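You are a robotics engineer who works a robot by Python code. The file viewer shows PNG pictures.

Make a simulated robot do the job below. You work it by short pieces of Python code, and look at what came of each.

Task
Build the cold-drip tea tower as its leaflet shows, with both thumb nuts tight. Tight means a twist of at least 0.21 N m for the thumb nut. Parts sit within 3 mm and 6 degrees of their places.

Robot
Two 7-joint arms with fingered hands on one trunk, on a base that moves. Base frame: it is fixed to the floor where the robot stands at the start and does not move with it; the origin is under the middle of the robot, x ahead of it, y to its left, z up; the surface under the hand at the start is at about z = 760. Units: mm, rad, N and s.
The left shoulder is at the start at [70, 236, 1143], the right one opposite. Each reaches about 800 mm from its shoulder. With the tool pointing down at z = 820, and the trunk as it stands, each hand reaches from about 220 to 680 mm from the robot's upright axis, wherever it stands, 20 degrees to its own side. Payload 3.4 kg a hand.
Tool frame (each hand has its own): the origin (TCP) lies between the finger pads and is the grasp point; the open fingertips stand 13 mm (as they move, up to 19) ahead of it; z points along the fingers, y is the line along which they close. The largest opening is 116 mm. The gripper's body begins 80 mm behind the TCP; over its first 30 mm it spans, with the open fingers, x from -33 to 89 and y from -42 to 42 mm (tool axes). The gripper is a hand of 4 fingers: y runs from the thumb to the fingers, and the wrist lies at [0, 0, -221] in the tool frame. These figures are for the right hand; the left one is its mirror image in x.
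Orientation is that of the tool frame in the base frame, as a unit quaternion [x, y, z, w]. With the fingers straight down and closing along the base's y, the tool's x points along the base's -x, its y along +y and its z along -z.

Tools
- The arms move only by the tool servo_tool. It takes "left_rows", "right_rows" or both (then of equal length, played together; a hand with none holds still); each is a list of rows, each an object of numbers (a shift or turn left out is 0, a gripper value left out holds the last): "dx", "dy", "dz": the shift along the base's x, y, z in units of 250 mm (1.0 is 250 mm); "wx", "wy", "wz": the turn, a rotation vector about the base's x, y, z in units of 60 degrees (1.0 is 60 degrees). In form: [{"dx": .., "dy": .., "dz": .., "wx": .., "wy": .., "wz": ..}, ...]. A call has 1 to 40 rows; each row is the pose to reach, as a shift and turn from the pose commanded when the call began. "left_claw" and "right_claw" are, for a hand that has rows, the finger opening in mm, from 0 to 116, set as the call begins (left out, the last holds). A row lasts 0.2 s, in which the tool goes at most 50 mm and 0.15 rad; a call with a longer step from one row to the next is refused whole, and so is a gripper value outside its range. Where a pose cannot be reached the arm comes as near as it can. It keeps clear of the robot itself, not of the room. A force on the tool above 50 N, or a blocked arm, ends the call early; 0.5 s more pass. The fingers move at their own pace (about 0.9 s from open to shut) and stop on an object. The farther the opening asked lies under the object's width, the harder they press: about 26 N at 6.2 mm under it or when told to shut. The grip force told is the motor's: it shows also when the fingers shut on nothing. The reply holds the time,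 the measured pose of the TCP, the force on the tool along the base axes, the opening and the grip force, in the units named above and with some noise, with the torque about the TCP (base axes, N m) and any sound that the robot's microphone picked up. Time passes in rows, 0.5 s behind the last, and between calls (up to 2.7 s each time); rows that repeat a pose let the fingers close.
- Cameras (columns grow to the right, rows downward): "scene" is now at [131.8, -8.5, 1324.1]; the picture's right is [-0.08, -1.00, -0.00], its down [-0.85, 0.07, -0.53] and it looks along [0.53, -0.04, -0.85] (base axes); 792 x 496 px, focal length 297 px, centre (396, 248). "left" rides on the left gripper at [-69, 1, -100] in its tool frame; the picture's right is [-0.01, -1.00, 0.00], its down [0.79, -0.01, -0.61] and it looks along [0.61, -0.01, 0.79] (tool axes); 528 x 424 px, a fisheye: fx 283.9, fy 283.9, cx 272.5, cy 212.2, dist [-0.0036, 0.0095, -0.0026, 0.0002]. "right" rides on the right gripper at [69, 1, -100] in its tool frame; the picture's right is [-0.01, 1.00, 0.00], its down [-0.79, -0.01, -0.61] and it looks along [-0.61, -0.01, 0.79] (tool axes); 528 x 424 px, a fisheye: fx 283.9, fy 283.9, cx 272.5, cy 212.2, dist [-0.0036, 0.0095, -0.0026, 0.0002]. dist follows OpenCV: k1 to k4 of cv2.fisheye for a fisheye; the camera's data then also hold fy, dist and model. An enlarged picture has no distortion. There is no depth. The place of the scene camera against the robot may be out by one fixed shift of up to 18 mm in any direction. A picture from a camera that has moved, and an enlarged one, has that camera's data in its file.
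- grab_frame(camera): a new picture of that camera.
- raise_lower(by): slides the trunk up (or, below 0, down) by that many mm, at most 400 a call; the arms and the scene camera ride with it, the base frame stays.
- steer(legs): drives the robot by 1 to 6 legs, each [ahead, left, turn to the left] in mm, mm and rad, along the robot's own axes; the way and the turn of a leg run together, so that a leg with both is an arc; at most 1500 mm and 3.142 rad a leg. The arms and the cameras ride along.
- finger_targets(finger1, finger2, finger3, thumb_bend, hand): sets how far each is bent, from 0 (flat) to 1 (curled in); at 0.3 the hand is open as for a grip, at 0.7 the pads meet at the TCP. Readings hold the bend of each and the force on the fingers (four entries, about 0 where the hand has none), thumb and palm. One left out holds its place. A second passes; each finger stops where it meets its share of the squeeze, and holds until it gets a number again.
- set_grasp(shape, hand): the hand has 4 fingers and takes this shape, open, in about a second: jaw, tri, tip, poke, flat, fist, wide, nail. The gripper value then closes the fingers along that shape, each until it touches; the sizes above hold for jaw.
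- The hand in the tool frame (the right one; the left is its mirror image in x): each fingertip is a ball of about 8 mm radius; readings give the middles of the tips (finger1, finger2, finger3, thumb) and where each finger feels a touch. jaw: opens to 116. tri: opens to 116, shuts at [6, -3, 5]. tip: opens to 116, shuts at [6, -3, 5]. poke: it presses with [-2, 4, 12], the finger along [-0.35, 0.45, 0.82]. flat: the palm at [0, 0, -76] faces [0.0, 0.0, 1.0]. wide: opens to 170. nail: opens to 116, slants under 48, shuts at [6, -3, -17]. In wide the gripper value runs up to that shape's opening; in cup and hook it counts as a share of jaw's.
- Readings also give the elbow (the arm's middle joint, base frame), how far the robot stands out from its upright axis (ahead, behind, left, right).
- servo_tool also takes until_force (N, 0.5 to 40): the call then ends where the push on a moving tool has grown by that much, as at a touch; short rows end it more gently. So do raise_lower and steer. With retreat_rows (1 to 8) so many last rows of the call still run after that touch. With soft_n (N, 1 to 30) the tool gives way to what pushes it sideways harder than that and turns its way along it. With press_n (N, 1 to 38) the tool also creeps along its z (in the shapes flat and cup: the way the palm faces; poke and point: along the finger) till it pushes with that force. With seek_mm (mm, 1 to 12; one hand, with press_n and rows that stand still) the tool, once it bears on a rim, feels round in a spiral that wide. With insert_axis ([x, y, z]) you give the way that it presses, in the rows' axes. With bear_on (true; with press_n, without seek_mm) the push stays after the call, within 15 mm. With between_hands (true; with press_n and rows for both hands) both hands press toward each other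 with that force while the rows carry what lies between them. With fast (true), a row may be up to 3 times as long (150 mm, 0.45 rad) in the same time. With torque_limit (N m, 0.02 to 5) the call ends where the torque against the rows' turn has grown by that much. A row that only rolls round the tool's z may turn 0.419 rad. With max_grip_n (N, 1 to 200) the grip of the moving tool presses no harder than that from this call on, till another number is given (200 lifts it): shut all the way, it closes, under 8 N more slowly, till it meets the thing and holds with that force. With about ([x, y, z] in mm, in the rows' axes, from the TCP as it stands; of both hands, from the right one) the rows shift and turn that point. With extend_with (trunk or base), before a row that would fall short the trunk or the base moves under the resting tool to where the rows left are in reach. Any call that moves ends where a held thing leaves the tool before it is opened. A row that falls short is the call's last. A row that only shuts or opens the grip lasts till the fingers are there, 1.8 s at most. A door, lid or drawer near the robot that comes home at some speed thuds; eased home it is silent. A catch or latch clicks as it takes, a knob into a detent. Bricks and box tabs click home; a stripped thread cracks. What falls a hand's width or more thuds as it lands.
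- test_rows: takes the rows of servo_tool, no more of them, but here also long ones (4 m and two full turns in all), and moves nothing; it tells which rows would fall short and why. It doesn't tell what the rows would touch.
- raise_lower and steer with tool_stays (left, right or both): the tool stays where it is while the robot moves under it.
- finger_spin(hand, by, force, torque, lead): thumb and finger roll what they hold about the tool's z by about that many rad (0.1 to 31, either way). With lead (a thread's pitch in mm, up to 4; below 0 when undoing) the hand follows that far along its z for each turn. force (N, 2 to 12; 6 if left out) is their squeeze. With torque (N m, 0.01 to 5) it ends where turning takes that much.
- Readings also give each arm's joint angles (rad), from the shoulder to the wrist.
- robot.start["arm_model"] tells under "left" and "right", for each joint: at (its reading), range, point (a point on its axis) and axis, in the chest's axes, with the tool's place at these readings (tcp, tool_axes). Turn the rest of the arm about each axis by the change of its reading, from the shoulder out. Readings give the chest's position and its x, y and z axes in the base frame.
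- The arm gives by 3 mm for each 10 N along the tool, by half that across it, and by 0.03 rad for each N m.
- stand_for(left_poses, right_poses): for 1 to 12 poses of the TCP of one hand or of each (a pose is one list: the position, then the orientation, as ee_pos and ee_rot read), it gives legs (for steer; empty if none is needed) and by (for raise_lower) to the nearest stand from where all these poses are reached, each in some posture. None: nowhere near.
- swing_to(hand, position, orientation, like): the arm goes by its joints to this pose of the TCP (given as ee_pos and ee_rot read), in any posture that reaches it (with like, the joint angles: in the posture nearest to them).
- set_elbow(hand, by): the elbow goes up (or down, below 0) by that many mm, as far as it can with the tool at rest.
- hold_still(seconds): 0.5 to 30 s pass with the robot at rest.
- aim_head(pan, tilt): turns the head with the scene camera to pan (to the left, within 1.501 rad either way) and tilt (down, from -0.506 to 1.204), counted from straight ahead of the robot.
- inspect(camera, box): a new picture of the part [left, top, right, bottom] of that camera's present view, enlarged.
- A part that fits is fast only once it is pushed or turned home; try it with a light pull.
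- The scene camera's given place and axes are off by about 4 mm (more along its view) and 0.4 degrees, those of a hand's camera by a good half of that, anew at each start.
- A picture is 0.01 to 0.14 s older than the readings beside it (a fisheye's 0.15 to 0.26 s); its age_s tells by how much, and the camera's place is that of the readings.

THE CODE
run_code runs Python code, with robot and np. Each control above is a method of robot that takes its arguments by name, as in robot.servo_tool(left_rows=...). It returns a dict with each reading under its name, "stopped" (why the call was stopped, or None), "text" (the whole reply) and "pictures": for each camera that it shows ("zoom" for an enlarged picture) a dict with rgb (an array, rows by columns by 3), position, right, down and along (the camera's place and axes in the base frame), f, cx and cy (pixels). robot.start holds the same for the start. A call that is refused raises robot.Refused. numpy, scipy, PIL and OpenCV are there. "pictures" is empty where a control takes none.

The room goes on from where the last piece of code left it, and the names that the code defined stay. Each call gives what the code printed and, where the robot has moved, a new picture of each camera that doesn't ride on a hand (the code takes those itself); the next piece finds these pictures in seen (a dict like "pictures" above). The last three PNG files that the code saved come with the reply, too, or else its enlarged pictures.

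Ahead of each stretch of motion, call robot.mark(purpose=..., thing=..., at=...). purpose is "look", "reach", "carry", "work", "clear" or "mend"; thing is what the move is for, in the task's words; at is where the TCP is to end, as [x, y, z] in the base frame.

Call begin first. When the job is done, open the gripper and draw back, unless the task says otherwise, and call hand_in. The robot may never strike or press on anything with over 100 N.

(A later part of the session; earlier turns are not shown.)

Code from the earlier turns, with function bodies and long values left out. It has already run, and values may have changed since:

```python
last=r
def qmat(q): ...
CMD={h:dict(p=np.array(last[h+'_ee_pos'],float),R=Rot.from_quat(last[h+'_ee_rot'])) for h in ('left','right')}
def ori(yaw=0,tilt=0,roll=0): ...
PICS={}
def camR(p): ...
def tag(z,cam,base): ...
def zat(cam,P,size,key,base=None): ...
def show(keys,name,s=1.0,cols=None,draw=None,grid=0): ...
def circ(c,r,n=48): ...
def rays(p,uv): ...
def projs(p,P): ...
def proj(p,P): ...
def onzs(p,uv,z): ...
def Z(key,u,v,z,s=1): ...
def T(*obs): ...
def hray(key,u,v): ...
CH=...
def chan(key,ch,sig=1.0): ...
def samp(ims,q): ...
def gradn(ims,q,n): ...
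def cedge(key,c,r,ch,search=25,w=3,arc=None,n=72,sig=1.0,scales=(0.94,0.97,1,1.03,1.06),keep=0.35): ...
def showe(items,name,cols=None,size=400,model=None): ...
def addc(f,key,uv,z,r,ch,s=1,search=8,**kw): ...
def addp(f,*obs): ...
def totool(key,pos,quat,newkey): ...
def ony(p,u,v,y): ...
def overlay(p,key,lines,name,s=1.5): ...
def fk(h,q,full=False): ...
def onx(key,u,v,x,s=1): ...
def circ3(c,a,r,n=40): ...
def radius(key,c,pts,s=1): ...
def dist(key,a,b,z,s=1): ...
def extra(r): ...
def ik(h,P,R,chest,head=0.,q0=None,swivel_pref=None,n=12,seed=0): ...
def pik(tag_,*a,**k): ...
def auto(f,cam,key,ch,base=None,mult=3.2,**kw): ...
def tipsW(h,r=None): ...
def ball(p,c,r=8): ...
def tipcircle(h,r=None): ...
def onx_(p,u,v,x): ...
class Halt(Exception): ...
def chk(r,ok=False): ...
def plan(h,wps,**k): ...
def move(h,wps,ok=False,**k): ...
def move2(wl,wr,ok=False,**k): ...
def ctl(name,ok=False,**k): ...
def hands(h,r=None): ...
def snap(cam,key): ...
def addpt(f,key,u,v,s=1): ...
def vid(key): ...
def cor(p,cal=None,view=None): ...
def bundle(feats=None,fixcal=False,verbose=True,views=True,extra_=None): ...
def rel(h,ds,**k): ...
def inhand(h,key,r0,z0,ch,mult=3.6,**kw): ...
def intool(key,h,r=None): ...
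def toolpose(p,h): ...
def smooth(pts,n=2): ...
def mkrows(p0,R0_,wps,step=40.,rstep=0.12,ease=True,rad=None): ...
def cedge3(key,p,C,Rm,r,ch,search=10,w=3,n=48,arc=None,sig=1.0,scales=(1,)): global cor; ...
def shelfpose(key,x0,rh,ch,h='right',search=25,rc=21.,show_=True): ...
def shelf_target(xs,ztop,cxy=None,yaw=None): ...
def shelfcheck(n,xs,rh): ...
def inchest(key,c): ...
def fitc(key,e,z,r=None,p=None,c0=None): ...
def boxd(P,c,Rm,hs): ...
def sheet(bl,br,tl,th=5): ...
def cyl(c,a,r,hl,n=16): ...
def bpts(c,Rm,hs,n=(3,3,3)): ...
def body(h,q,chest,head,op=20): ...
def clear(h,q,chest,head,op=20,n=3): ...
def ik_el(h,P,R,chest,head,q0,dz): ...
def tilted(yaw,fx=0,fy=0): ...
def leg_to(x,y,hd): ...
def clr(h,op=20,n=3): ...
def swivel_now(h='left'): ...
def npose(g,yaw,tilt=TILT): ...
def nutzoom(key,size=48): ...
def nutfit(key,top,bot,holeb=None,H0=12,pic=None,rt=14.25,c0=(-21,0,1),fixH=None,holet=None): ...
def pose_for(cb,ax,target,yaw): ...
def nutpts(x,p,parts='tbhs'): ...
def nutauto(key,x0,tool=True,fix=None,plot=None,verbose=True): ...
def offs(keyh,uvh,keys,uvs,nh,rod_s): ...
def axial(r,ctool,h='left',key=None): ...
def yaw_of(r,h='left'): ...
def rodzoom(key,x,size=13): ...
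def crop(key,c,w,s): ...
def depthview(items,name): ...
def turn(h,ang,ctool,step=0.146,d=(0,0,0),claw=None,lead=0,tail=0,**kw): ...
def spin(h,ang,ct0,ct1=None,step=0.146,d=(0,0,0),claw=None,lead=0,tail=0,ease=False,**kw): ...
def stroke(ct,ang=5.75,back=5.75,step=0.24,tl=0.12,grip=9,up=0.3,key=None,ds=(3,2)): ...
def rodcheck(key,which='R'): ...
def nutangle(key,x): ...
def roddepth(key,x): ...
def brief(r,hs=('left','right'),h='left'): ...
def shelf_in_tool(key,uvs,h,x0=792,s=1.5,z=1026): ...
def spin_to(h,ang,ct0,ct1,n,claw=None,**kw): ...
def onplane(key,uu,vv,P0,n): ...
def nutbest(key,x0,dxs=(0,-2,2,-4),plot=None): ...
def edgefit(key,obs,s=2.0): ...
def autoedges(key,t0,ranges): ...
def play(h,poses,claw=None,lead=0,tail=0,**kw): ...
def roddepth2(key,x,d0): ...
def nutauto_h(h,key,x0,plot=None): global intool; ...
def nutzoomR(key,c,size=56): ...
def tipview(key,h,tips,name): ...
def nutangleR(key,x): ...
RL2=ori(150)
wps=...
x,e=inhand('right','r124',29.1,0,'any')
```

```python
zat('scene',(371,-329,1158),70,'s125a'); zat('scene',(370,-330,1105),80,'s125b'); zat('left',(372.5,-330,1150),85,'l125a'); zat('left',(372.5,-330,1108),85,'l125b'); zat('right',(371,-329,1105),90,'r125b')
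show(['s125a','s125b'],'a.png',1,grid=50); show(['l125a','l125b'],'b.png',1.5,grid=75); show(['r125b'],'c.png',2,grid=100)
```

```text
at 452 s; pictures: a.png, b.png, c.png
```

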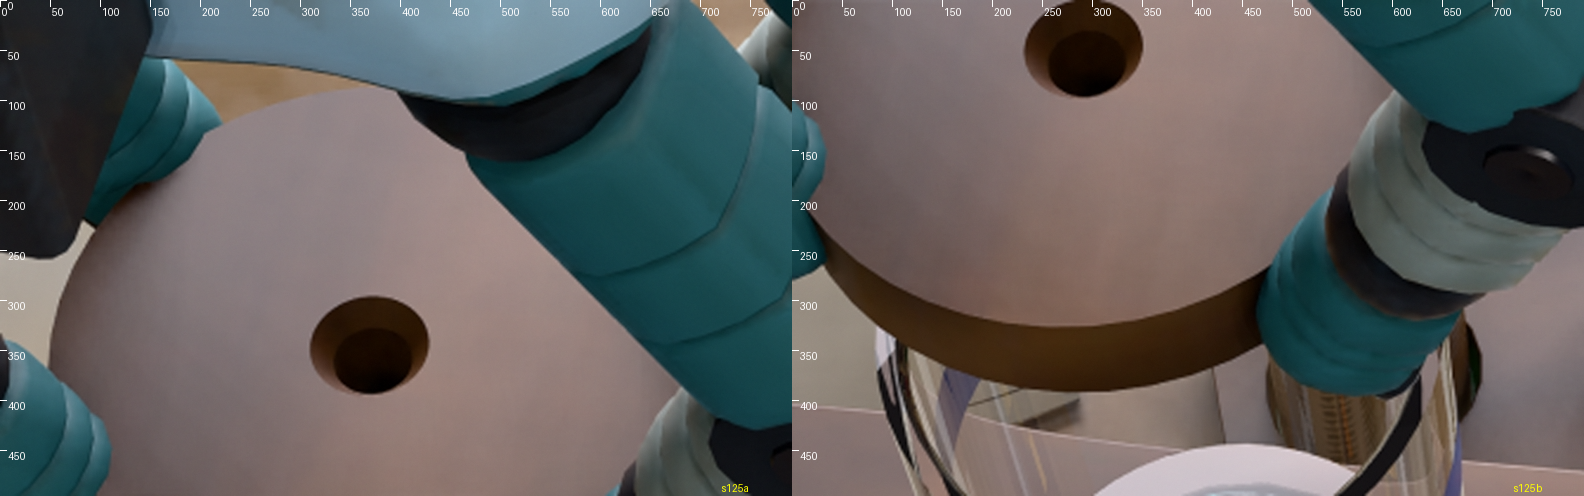

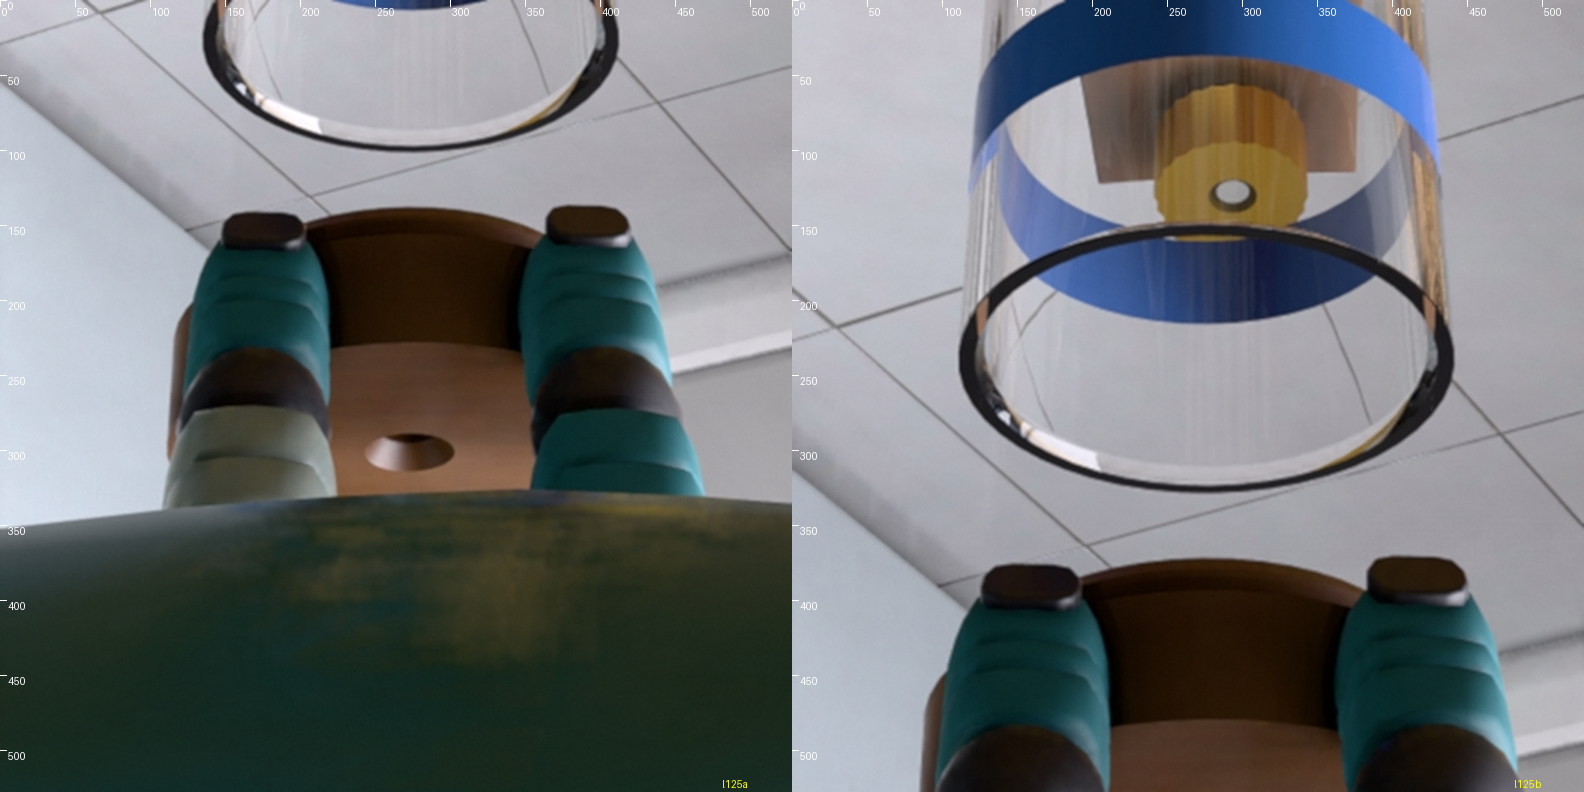

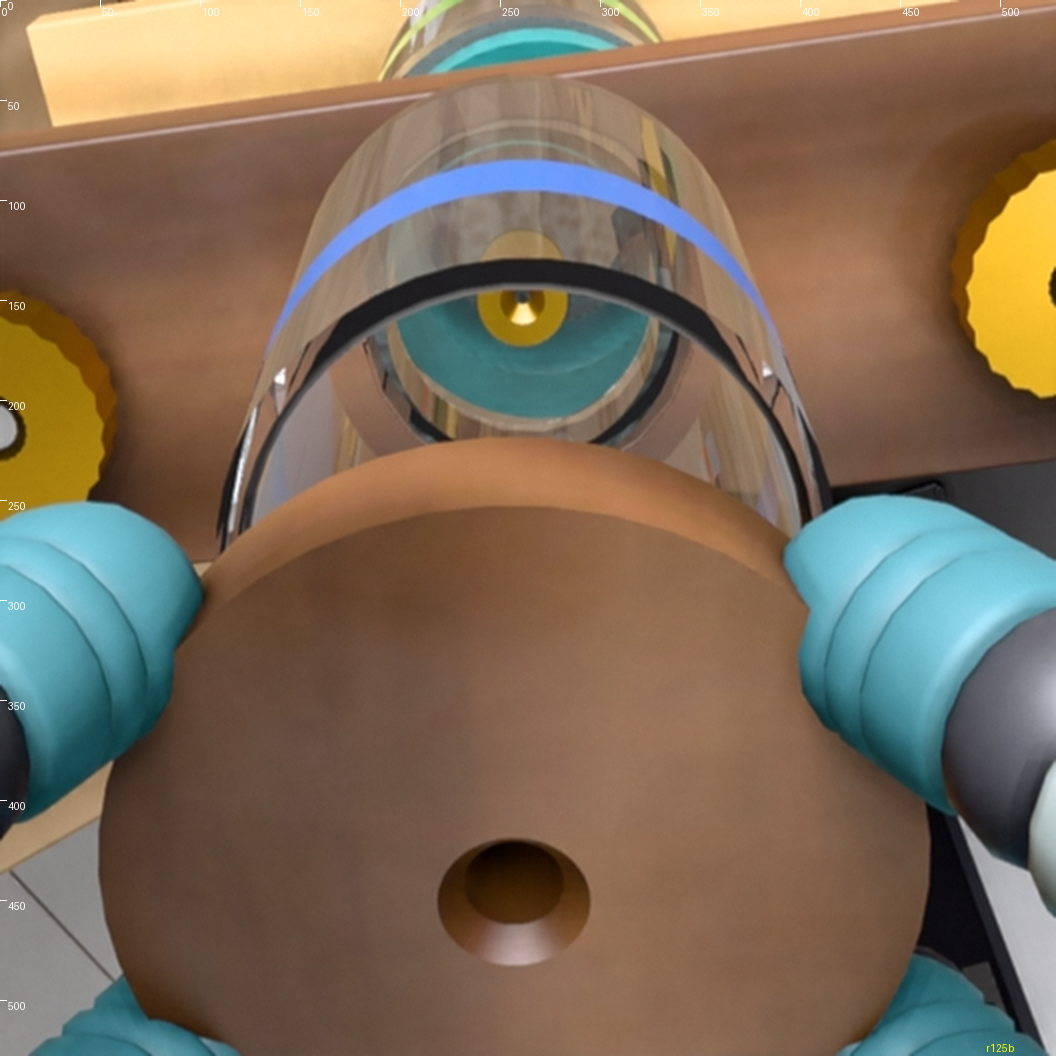

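```python
def az(key,u_,v_):
    o,d=rays(cor(PICS[key]),np.array([[u_,v_]],float)); return np.array(o).reshape(-1,3)[0],np.arctan2(d[0,1],d[0,0]),np.arctan2(d[0,2],np.hypot(d[0,0],d[0,1]))
def lat(key,u_,v_,ref=(370,-330.5)):
    o,a,el=az(key,u_,v_); n=np.array([-np.sin(a),np.cos(a)]); D=np.hypot(*(np.array(ref)-o[:2]))
    return float((o[:2]-np.array(ref))@n),n,float(o[2]+D*np.tan(el))
print('lid  scene',lat('s125a',370,344.5)); print('lid  left',lat('l125a',273,301.3)); print('lid right',lat('r125b',257,451))
print('rim left',lat('l125b',111.3,240),lat('l125b',441.3,238))
print('rim scene',lat('s123z',168,305),lat('s123z',588,305)); print('rim scene',lat('s125b',83,350),lat('s124z',248,350),lat('s124z',547,330))
print('rim right',lat('r125b',109,266),lat('r125b',415,246))
print(T(('s125a',370,344.5),('l125a',273,301.3)), T(('s125a',370,344.5),('r125b',257,451)), T(('l125a',273,301.3),('r125b',257,451)))
# rim fits with automatic edges
e=cedge('l125b',(372.5,-330.5,1108),29,'dark',search=20,w=3) if 'dark' in CH else None
print(CH.keys() if hasattr(CH,'keys') else CH)
```

```text
lid  scene (2.0631318608462714, array([0.05, 1.  ]), 1159.55891105313)
lid  left (0.8729445965558765, array([ 0.89, -0.46]), 1158.1712850893443)
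lid right (-2.8840581894176722, array([-0.51, -0.86]), 1161.1497571401765)
rim left (-27.492756040900428, array([ 0.84, -0.54]), 1105.9253784781952) (30.489591974064883, array([ 0.93, -0.36]), 1105.9439409079887)
rim scene (27.90013495410815, array([-0.07,  1.  ]), 1121.393196576358) (-28.73177300132455, array([0.19, 0.98]), 1095.4332336226566)
rim scene (28.851386834131, array([-0.07,  1.  ]), 1117.3701253577499) (28.792194794168367, array([-0.07,  1.  ]), 1117.3822482300811) (-29.98411999822855, array([0.2 , 0.98]), 1099.743231463445)
rim right (-29.321680661713792, array([-0.8, -0.6]), 1110.351495852221) (26.665879784164833, array([-0.09, -1.  ]), 1103.7942352935252)
(array([ 371.29, -328.8 , 1158.67]), [0.6, 0.6]) (array([ 370.35, -327.95, 1159.53]), [0.5, 0.5]) (array([ 371.6 , -327.85, 1159.89]), [0.8, 0.8])
dict_keys(['lum', 'dark', 'yellow', 'teal', 'blue', 'b', 'nb', 'green', 'grey', 'orange'])
at 452 s; pictures: none, as the robot has not moved
```

```python
r=rel('right',[(-0.6,-2.6,-14),(-0.6,-2.6,-31)],step=10)
zat('scene',(370,-330,1115),100,'s126a'); zat('left',(372.5,-330,1115),85,'l126a'); zat('right',(371,-329,1115),90,'r126b')
show(['s126a'],'a.png',1.8,grid=90); show(['l126a'],'b.png',2,grid=100); show(['r126b'],'c.png',2,grid=100)
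```

```text
t 453.6 stopped: None
  right pos [369.8, -332.4, 1126.3] rot [0.966, -0.258, 0.0, 0.0] F [-0.6, -0.4, -0.1] T [0.05, -0.01, -0.01] w 39.9 ff [3.7, 7.9, 4.0, 0.0, 8.5, 0.0] elbow [303.6, -629.9, 1319.9]
  base [31.7, -283.4, -0.212] chest [35.0, -280.5, 1300.2]
   > right joints allow a turn about the tool's z of: [2.618, -3.316]
   > right joints allow a turn about the tool's z of: [2.618, -3.316]
at 454 s; pictures: scene, a.png, b.png, c.png
```

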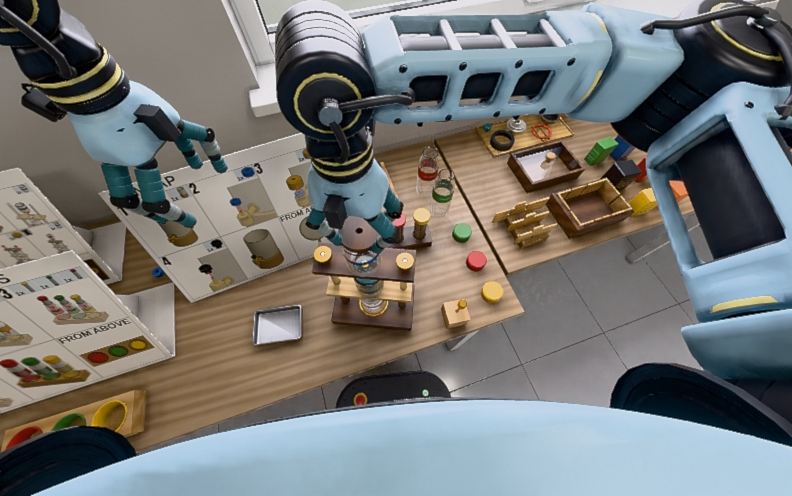

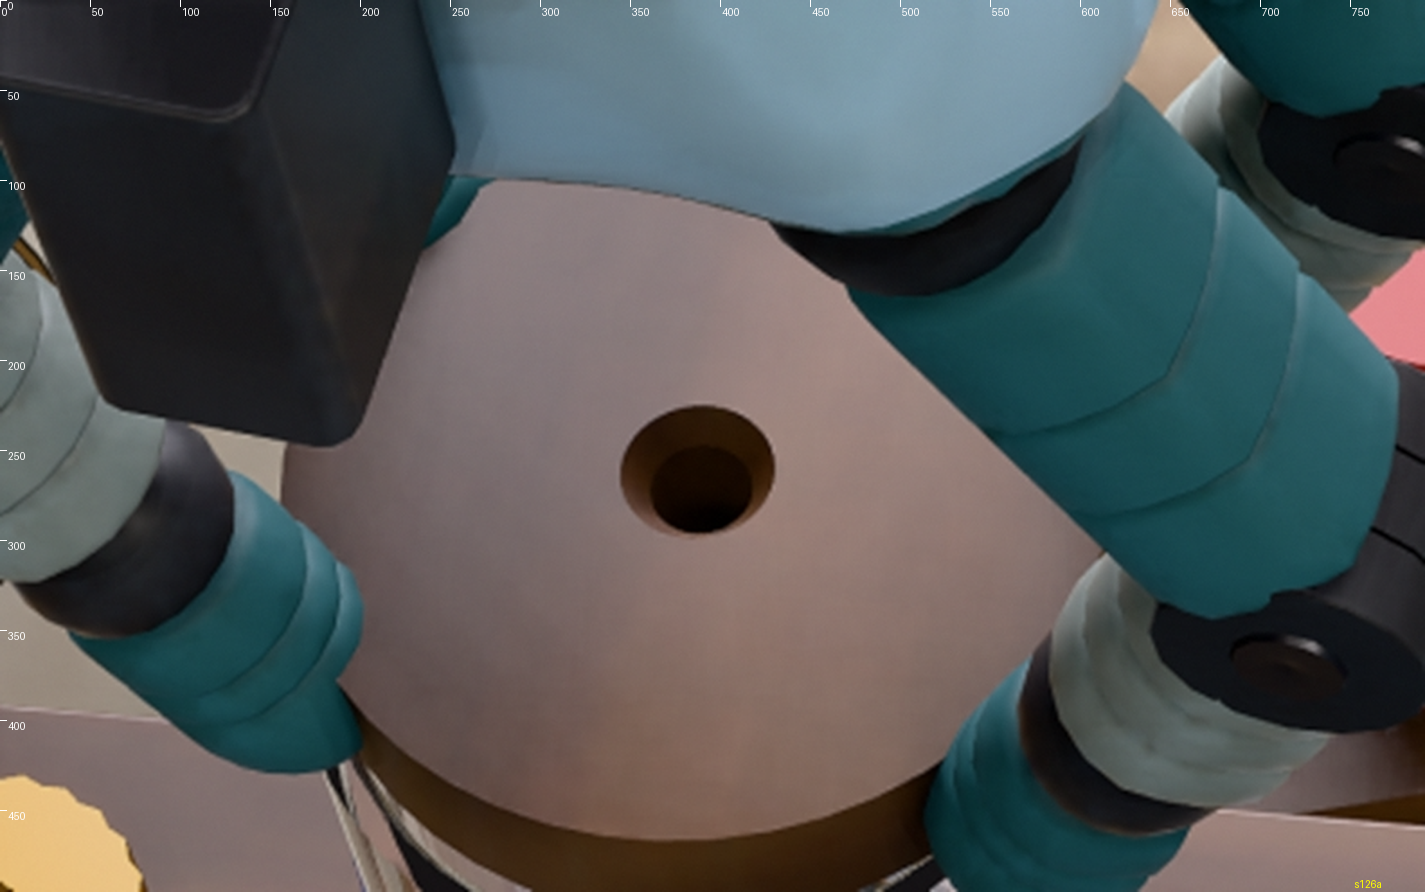

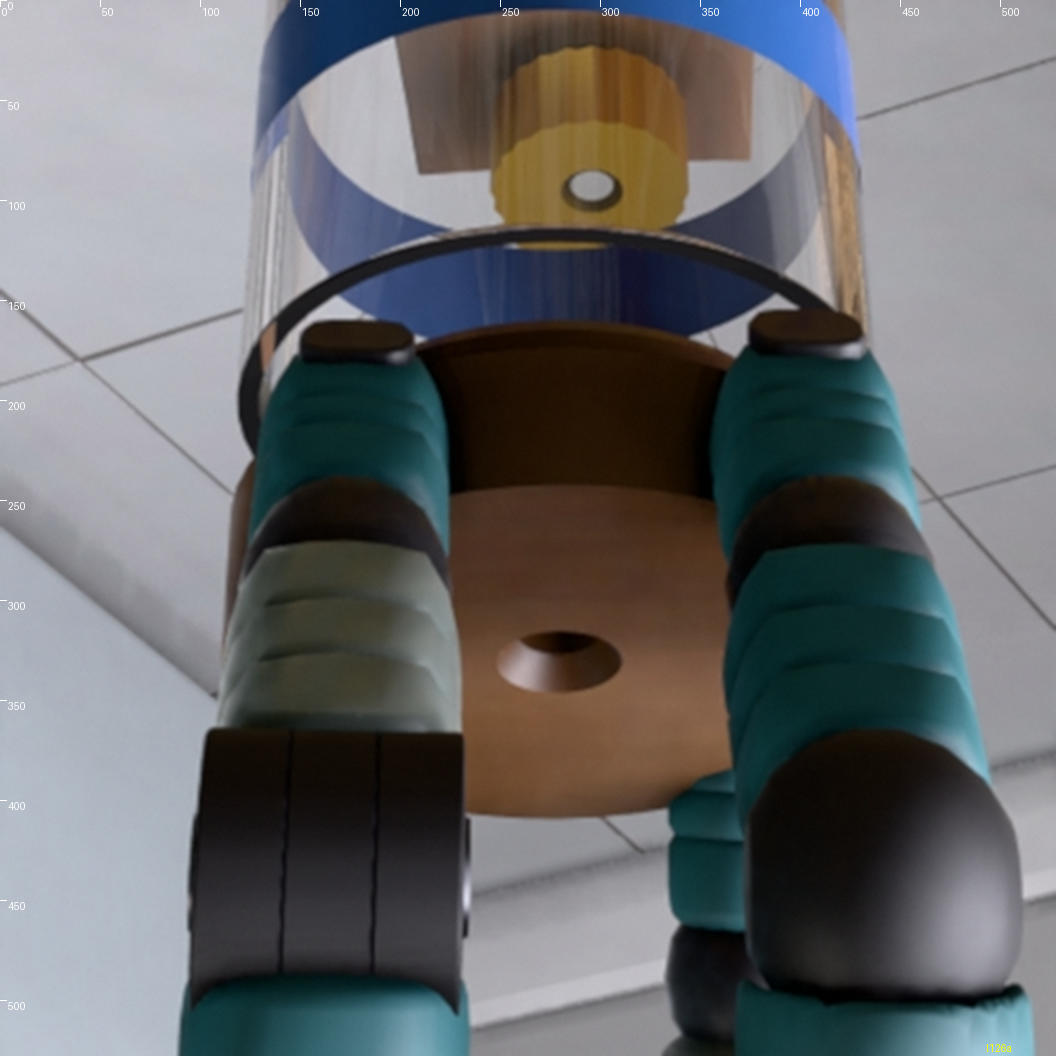

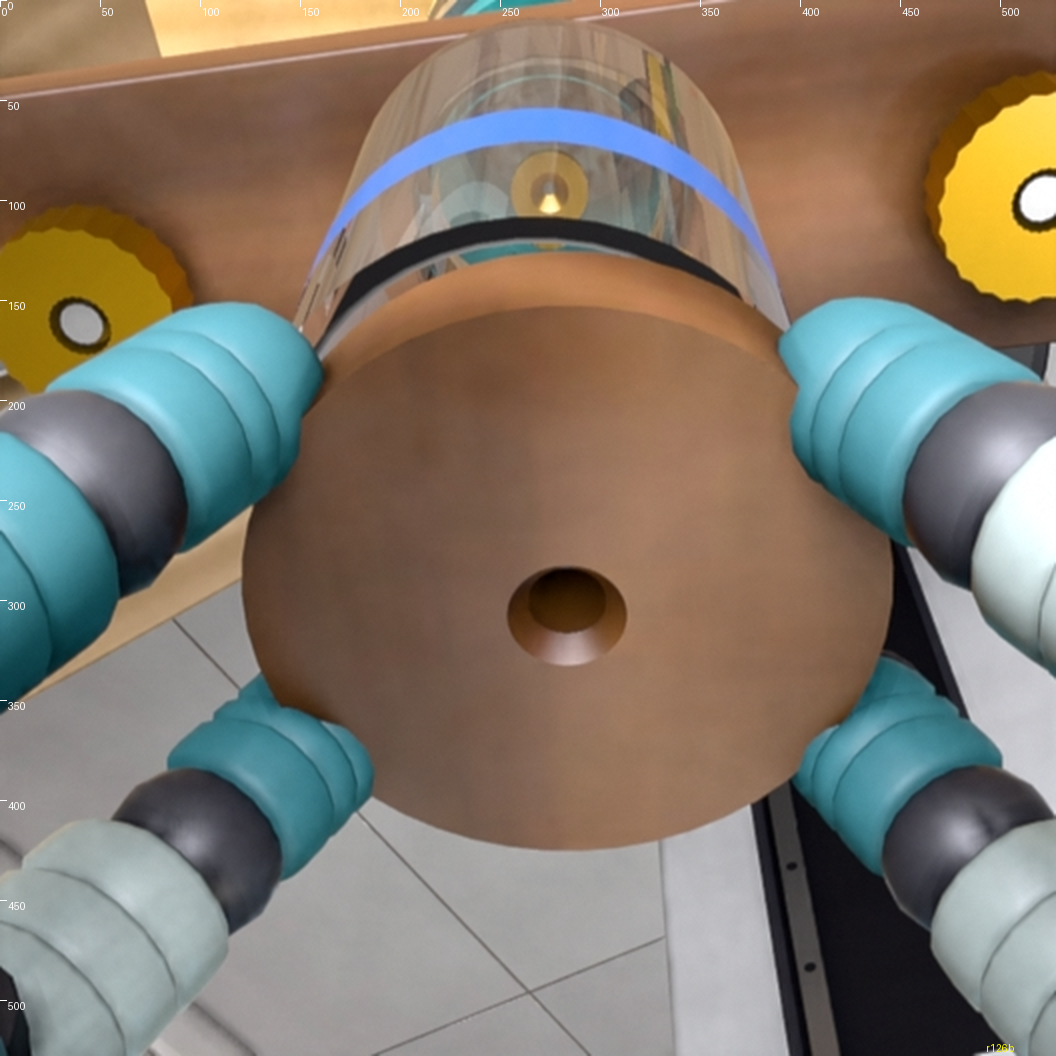

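```python
print('lid scene',lat('s126a',(620+775)/2/1.8-.2,(404+539)/2/1.8-.2)); print('lid left',lat('l126a',(497+622)/4-.25,(631+692)/4-.25)); print('lid right',lat('r126b',(507+627)/4-.25,(566+666)/4-.25))
print('rim left',lat('l126a',119,202)); print('band left',lat('l126a',125.5,90),lat('l126a',430.5,78))
print('band right',lat('r126b',155,137),lat('r126b',389,142)); print('seat right',lat('r126b',275,96))
print('prev right band',lat('r125b',133,175),lat('r125b',390,173),'seat',lat('r125b',261,152))
print(CMD['right']['p'])
```

```text
lid scene (-1.4556438433002516, array([0.07, 1.  ]), 1126.2782064138537)
lid left (1.4026557425016448, array([ 0.89, -0.45]), 1128.8594225276886)
lid right (1.098849184453894, array([-0.51, -0.86]), 1127.934594819977)
rim left (-27.53521094516707, array([ 0.84, -0.54]), 1106.0961486892857)
band left (-27.832628776332626, array([ 0.84, -0.54]), 1083.1442690309184) (31.024340262851915, array([ 0.93, -0.36]), 1080.988453235371)
band right (-30.24216965396842, array([-0.84, -0.54]), 1065.721014349087) (27.27847710073566, array([-0.15, -0.99]), 1063.012023236074)
seat right (-1.5106753275968532, array([-0.54, -0.84]), 1012.2100775201968)
prev right band (-30.502438559862412, array([-0.81, -0.58]), 1060.6952544311107) (27.068500236428214, array([-0.09, -1.  ]), 1061.804322334582) seat (-1.8429025920245867, array([-0.49, -0.87]), 1023.107663614379)
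[ 369.4 -333.1 1127. ]
at 454 s; pictures: none, as the robot has not moved
```

```python
r=rel('right',[(0.6,1.1,-2),(0.6,1.1,-12)],step=1.5,ease=False,until_force=2.0,ok=True)
zat('scene',(370,-330,1108),100,'s127a'); zat('left',(372.5,-330,1113),85,'l127a'); zat('right',(371,-329,1115),90,'r127b')
show(['s127a'],'a.png',1.5,grid=75); show(['l127a','r127b'],'b.png',1.5,grid=75)
print(last['right_fingertips'],last['right_finger forces'])
```

```text
t 455.9 stopped: stopped in row 9 (right hand): the force on the tool changed by as much as was asked; the commanded pose now lies on the row's line, as far along as the tool got
  right pos [370.8, -331.4, 1118.0] rot [0.966, -0.258, 0.0, 0.0] F [0.6, -0.4, 0.3] T [0.05, -0.01, 0.02] w 40.0 ff [4.0, 8.1, 3.8, 0.1, 8.9, 0.0] elbow [304.1, -628.6, 1316.9]
  base [31.7, -283.4, -0.212] chest [35.1, -280.5, 1300.1]
   > right joints allow a turn about the tool's z of: [2.618, -3.316]
   > stopped in row 9 (right hand): the force on the tool changed by as much as was asked; the commanded pose now lies on the row's line, as far along as the tool got
   > right joints allow a turn about the tool's z of: [2.618, -3.316]
   > stopped in row 9 (right hand): the force on the tool changed by as much as was asked; the commanded pose now lies on the row's line, as far along as the tool got
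[[19.7, 25.1, 3.5], [-18.9, 27.8, 3.8], [-19.6, -24.8, 3.8], [19.1, -27.1, 3.9]] [4.0, 8.1, 3.8, 0.1, 8.9, 0.0]
at 456 s; pictures: scene, a.png, b.png
```

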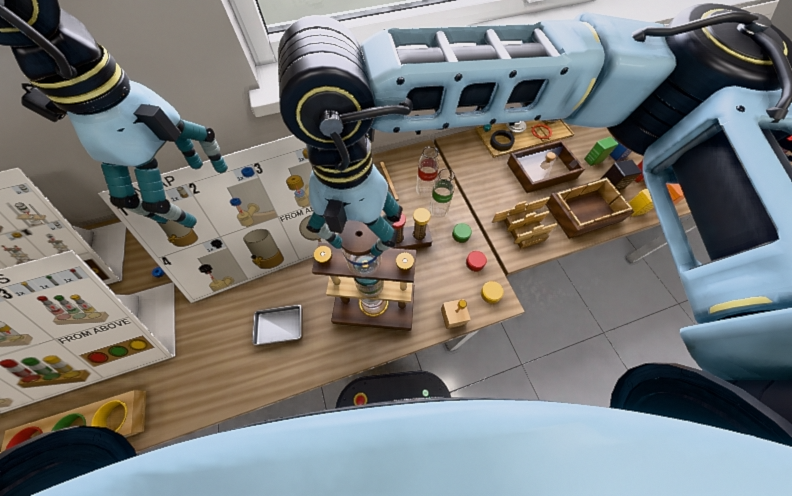

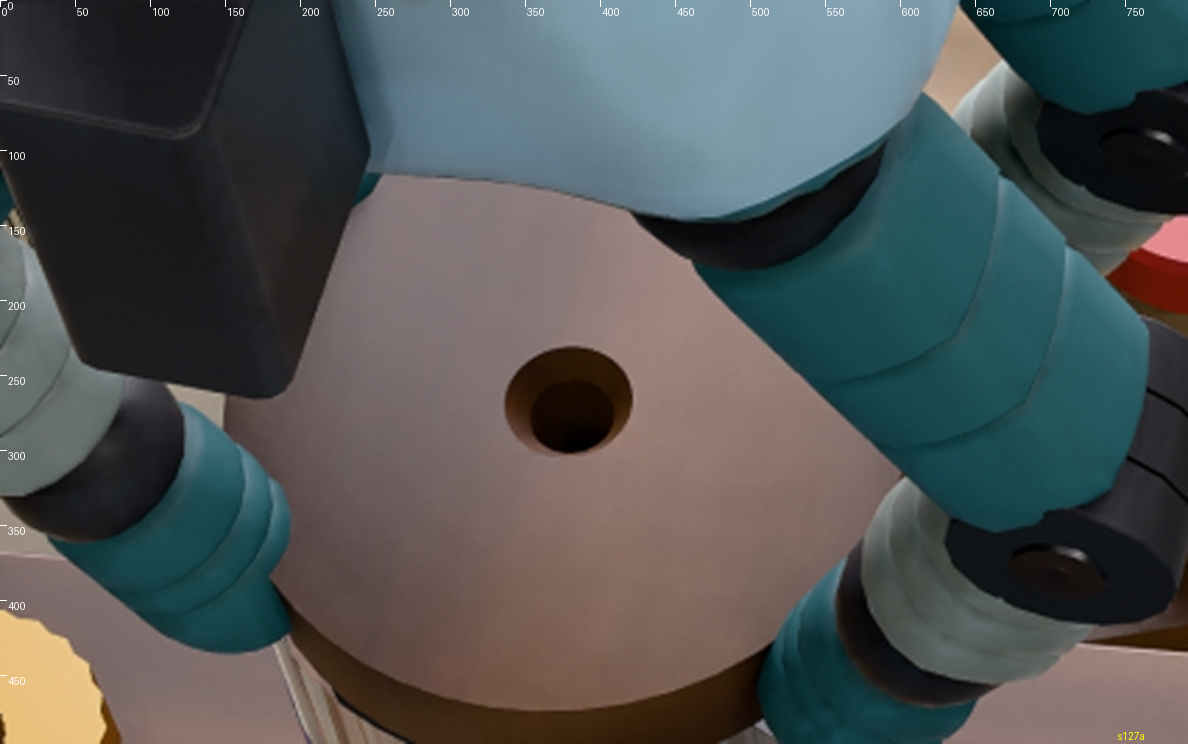

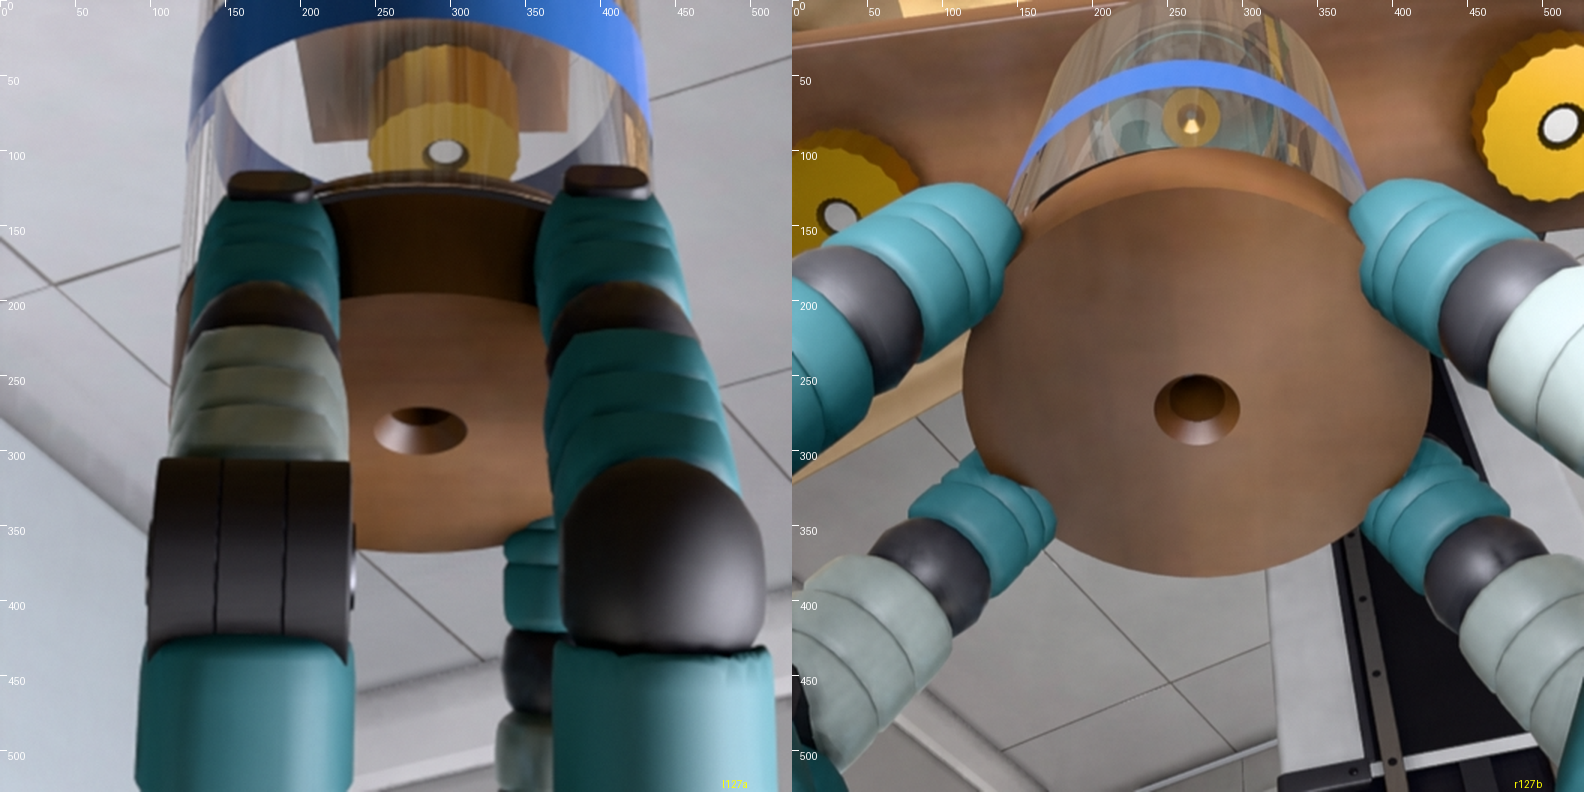

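```python
zat('scene',(283,-504,840),130,'s128n'); zat('right',(283,-504,840),150,'r128n')
show(['s128n'],'a.png',1.8,grid=90); show(['r128n'],'b.png',2,grid=100)
```

```text
at 456 s; pictures: a.png, b.png
```

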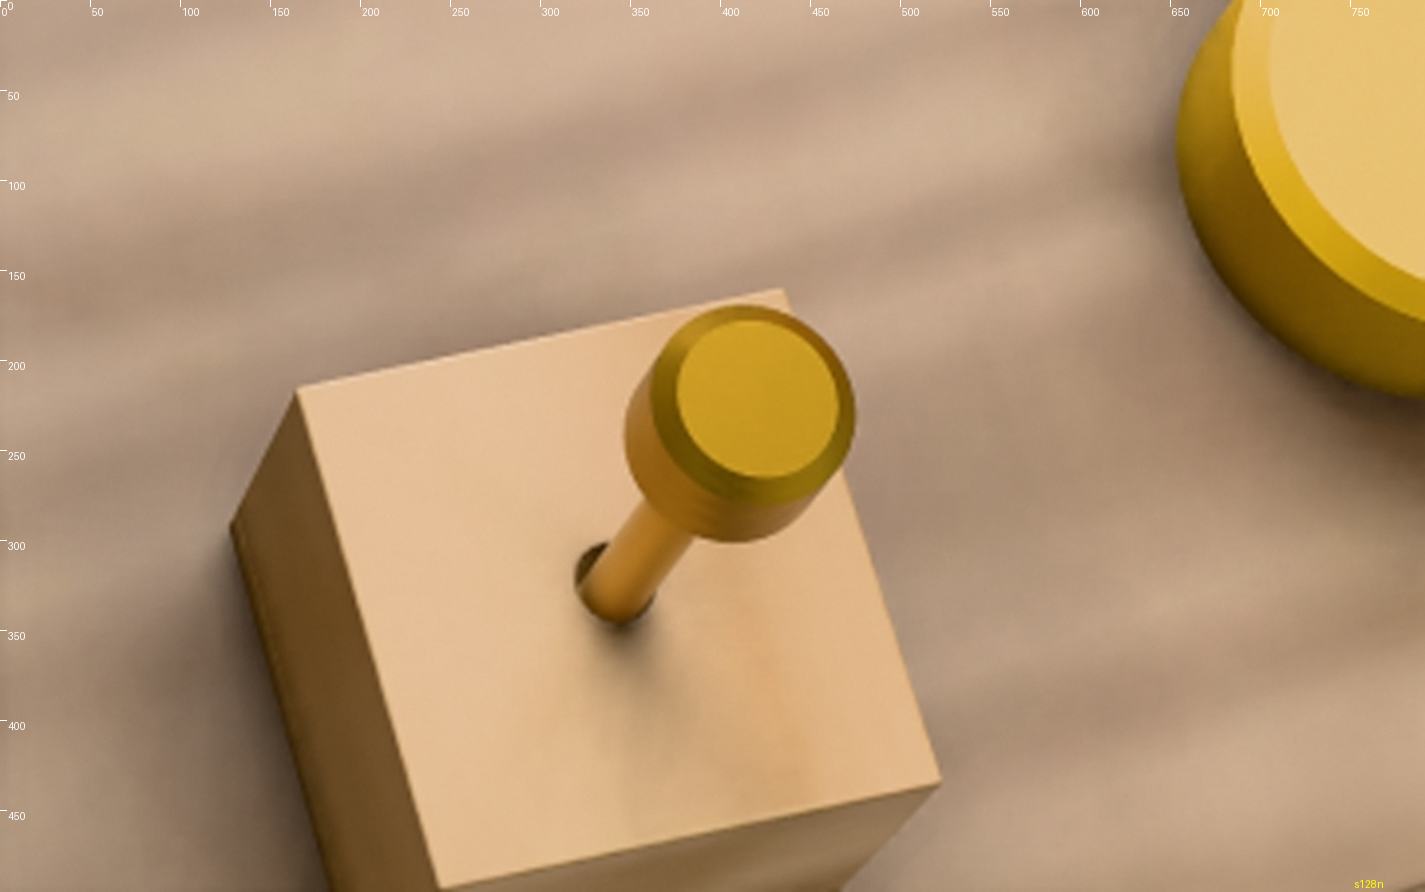

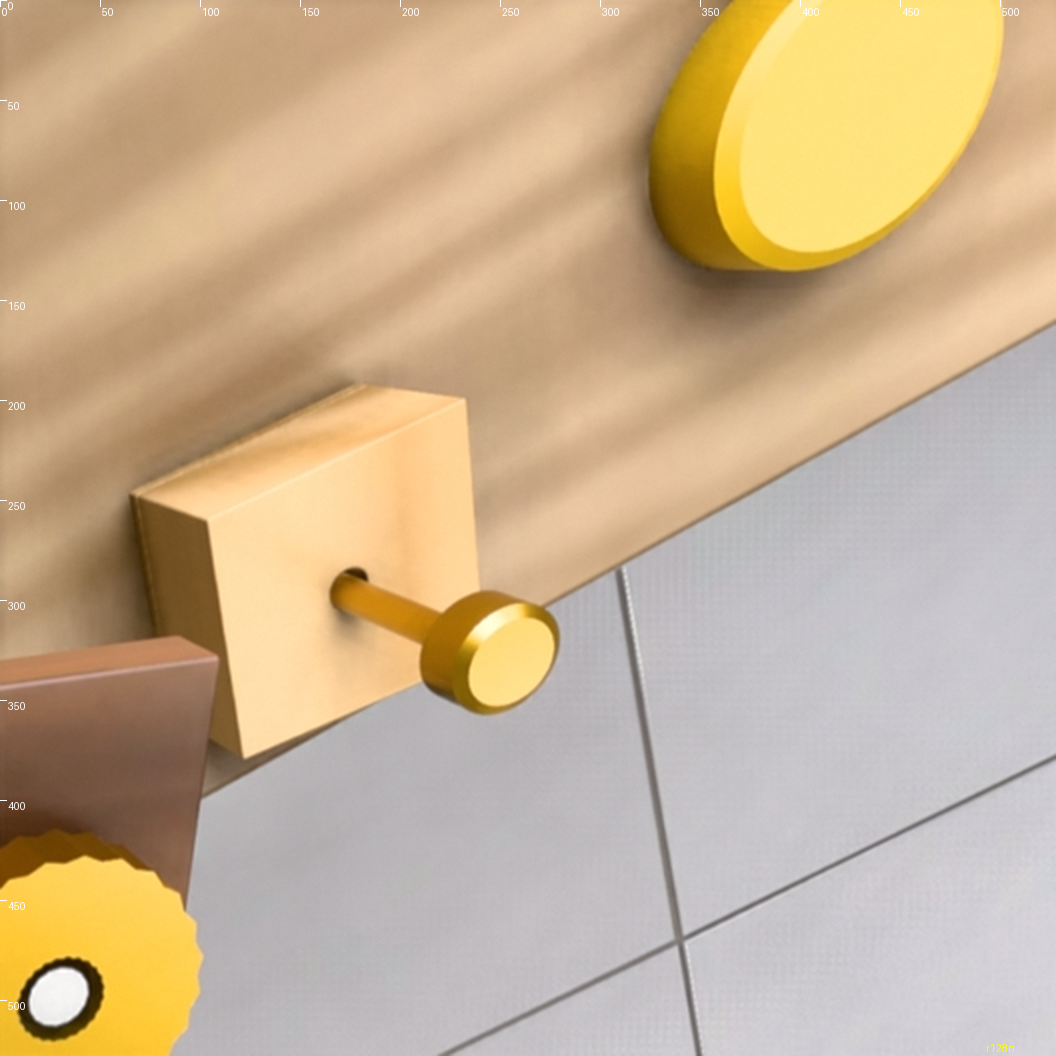

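```python
k=1.8
top=T(('s128n',758/k,398/k),('r128n',511/2,661/2)); print('knob top',top)
print('block corners',T(('s128n',297/k,388/k),('r128n',208/2,520/2)),T(('s128n',783/k,288/k),('r128n',466/2,399/2)),T(('s128n',440/k,888/k),('r128n',244/2,758/2)))
print('bottom corner',T(('s128n',230/k,525/k),('r128n',133/2,495/2)))
zt=top[0][2]
print('top face dia',np.linalg.norm(np.array(Z('s128n',677/k,392/k,zt))-np.array(Z('s128n',839/k,404/k,zt))),'outer',np.linalg.norm(np.array(Z('s128n',650/k,398/k,zt-2))-np.array(Z('s128n',856/k,412/k,zt-2))))
print('shaft foot',T(('s128n',617/k,590/k),('r128n',347/2,594/2)))
print('hole',Z('s128n',615/k,583/k,800))
```

```text
knob top (array([ 282.71, -504.68,  875.92]), [0.0, 0.0])
block corners (array([ 311.83, -483.5 ,  806.37]), [0.0, 0.0]) (array([ 306.55, -533.12,  806.55]), [0.1, 0.1]) (array([ 262.36, -478.15,  806.42]), [0.1, 0.1])
bottom corner (array([ 311.43, -483.55,  757.97]), [0.2, 0.2])
top face dia 14.195032539049185 outer 18.10531921782719
shaft foot (array([ 283.63, -505.27,  806.57]), [0.2, 0.2])
hole [ 285.59 -507.42  800.  ]
at 456 s; pictures: none, as the robot has not moved
```

```python
KN=np.array([282.7,-504.7,876.0]); RN=ori(150); XN=RN.apply([1,0,0])
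HOV=KN-18.7*XN+[0,0,38]
robot.mark(purpose="clear",thing="brown lid",at=[370.5,-331.5,1150])
P=CMD['right']['p'].copy(); R=CMD['right']['R']
r=play('right',[(P+[0,0,z],R) for z in (3,10,20,30)],claw=60,lead=3,max_grip_n=9)
print(r['stopped'],last['right_ee_pos'],last['right_grip_width'],last['right_finger forces'])
zat('left',(372.5,-330,1110),85,'l129a'); zat('scene',(370,-330,1108),110,'s129a')
show(['l129a'],'a.png',2,grid=100); show(['s129a'],'b.png',1.5)
wps=[(np.array([335,-410,1160.]),RN),(np.array([275,-490,1125.]),RN),(np.array([262,-503,1040.]),RN),(HOV,RN)]
move('right',wps,test=True)
```

```text
None [372.0, -331.1, 1147.9] 59.4 [0.0, 0.1, 0.0, 0.1, 0.0, 0.0]
right hand would fall short: row 6, 7, 8, 9, 10 (row 6: joint 4 at its end (1 is at the shoulder); short by 16.0 mm and 0.0 rad; another posture of the arm reaches the last pose; with extend_with the robot looks for a place from which the rows are in reach)
right fingertips at the last pose, as now bent (base frame): [[264.0, -538.0, 910.0], [231.0, -518.0, 910.0], [269.0, -453.0, 910.0], [302.0, -472.0, 910.0]]
at 459 s; pictures: scene, a.png, b.png
```

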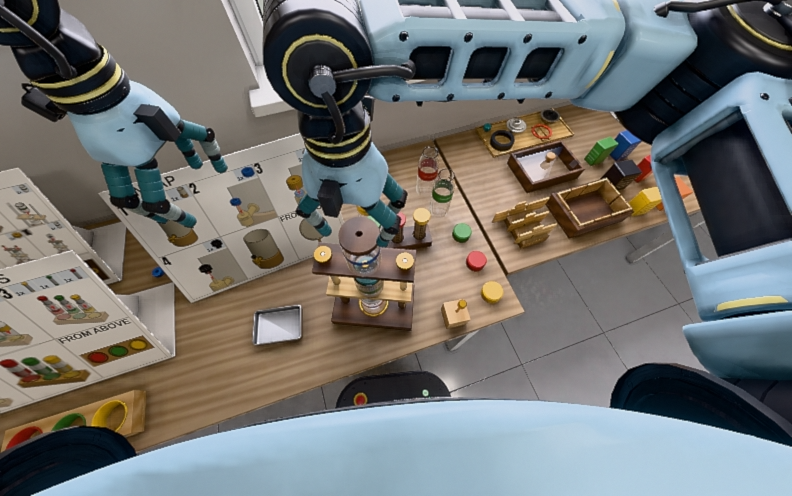

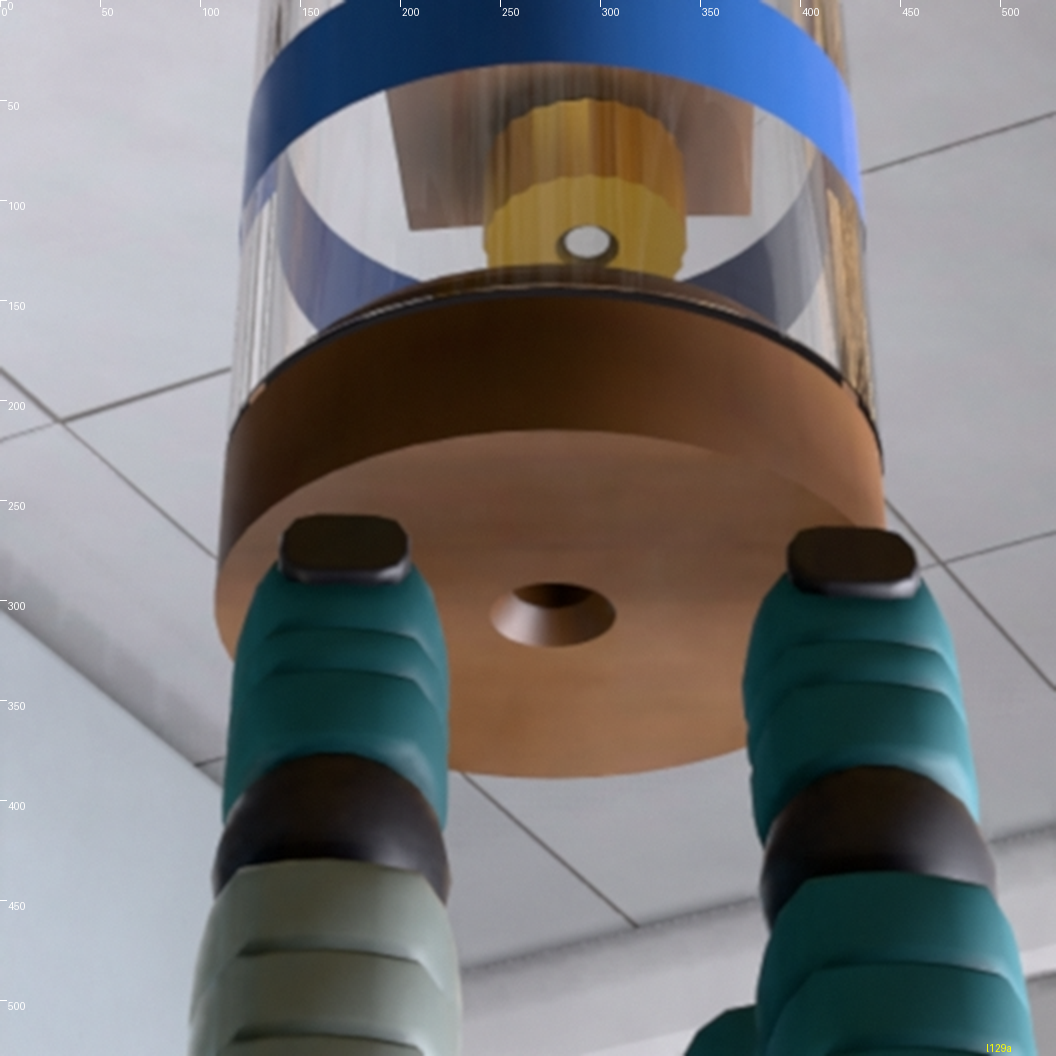

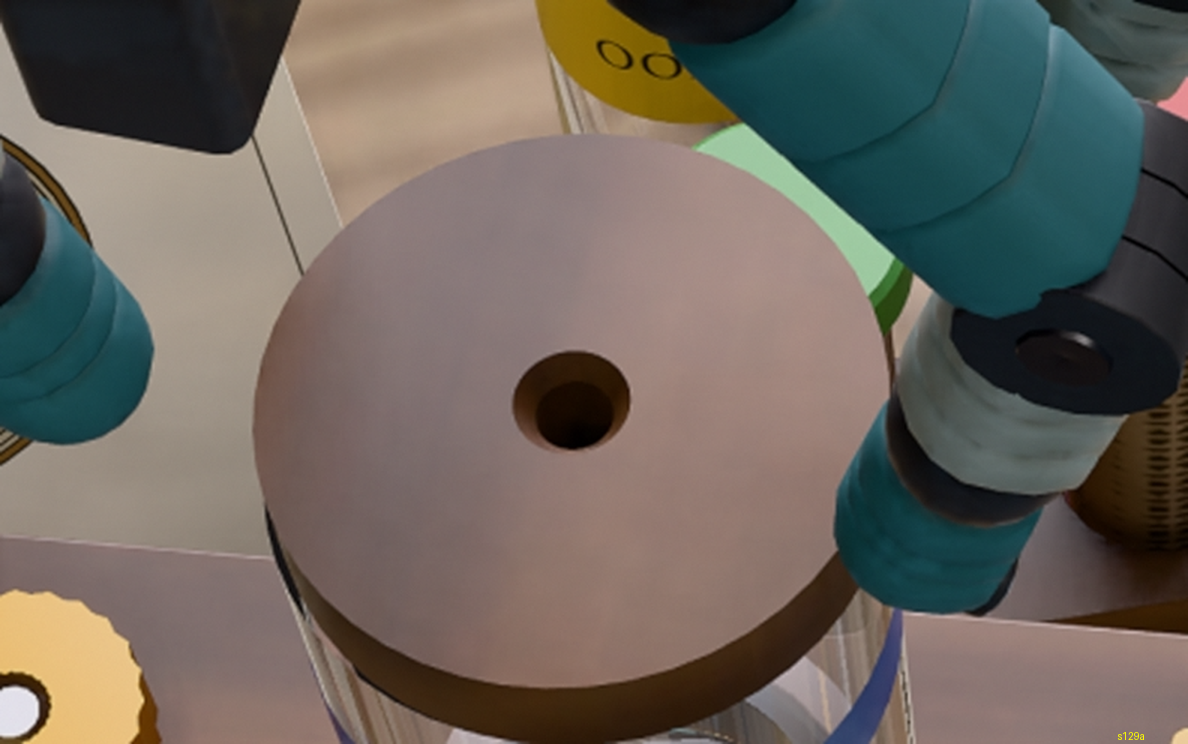

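```python
wps=[(np.array([350,-420,1150.]),RN),(np.array([335,-510,1090.]),RN),(np.array([305,-520,1000.]),RN),(np.array([272,-500,945.]),RN),(HOV,RN)]
move('right',wps,test=True)
INS=np.array([370,-330.8,0])-18.7*XN
for z in (1200,1230,1250):
    print(z); move('right',[(INS+[0,0,z],RN)],test=True)
print(last['trunk travel left (down, up)'], last['right_joint angles'])
print(robot.stand_for(right_poses=[list(INS+[0,0,1250])+list(RN.as_quat()),list(INS+[0,0,1130])+list(RN.as_quat()),list(HOV-[0,0,38])+list(RN.as_quat())]))
```

```text
every row is in reach
right fingertips at the last pose, as now bent (base frame): [[264.0, -538.0, 910.0], [231.0, -518.0, 910.0], [269.0, -453.0, 910.0], [302.0, -472.0, 910.0]]
1200
every row is in reach
right fingertips at the last pose, as now bent (base frame): [[352.0, -364.0, 1196.0], [319.0, -345.0, 1196.0], [357.0, -279.0, 1196.0], [390.0, -298.0, 1196.0]]
1230
every row is in reach
right fingertips at the last pose, as now bent (base frame): [[352.0, -364.0, 1226.0], [319.0, -345.0, 1226.0], [357.0, -279.0, 1226.0], [390.0, -298.0, 1226.0]]
1250
every row is in reach
right fingertips at the last pose, as now bent (base frame): [[352.0, -364.0, 1246.0], [319.0, -345.0, 1246.0], [357.0, -279.0, 1246.0], [390.0, -298.0, 1246.0]]
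[-807.0, 133.0] [1.669, 0.272, -1.436, 1.922, -1.426, 1.688, 0.407]
{'stopped': None, 'text': 'legs: []\nby: 0.0', 'legs': [], 'by': 0.0, 'pictures': {}}
at 459 s; pictures: scene
```

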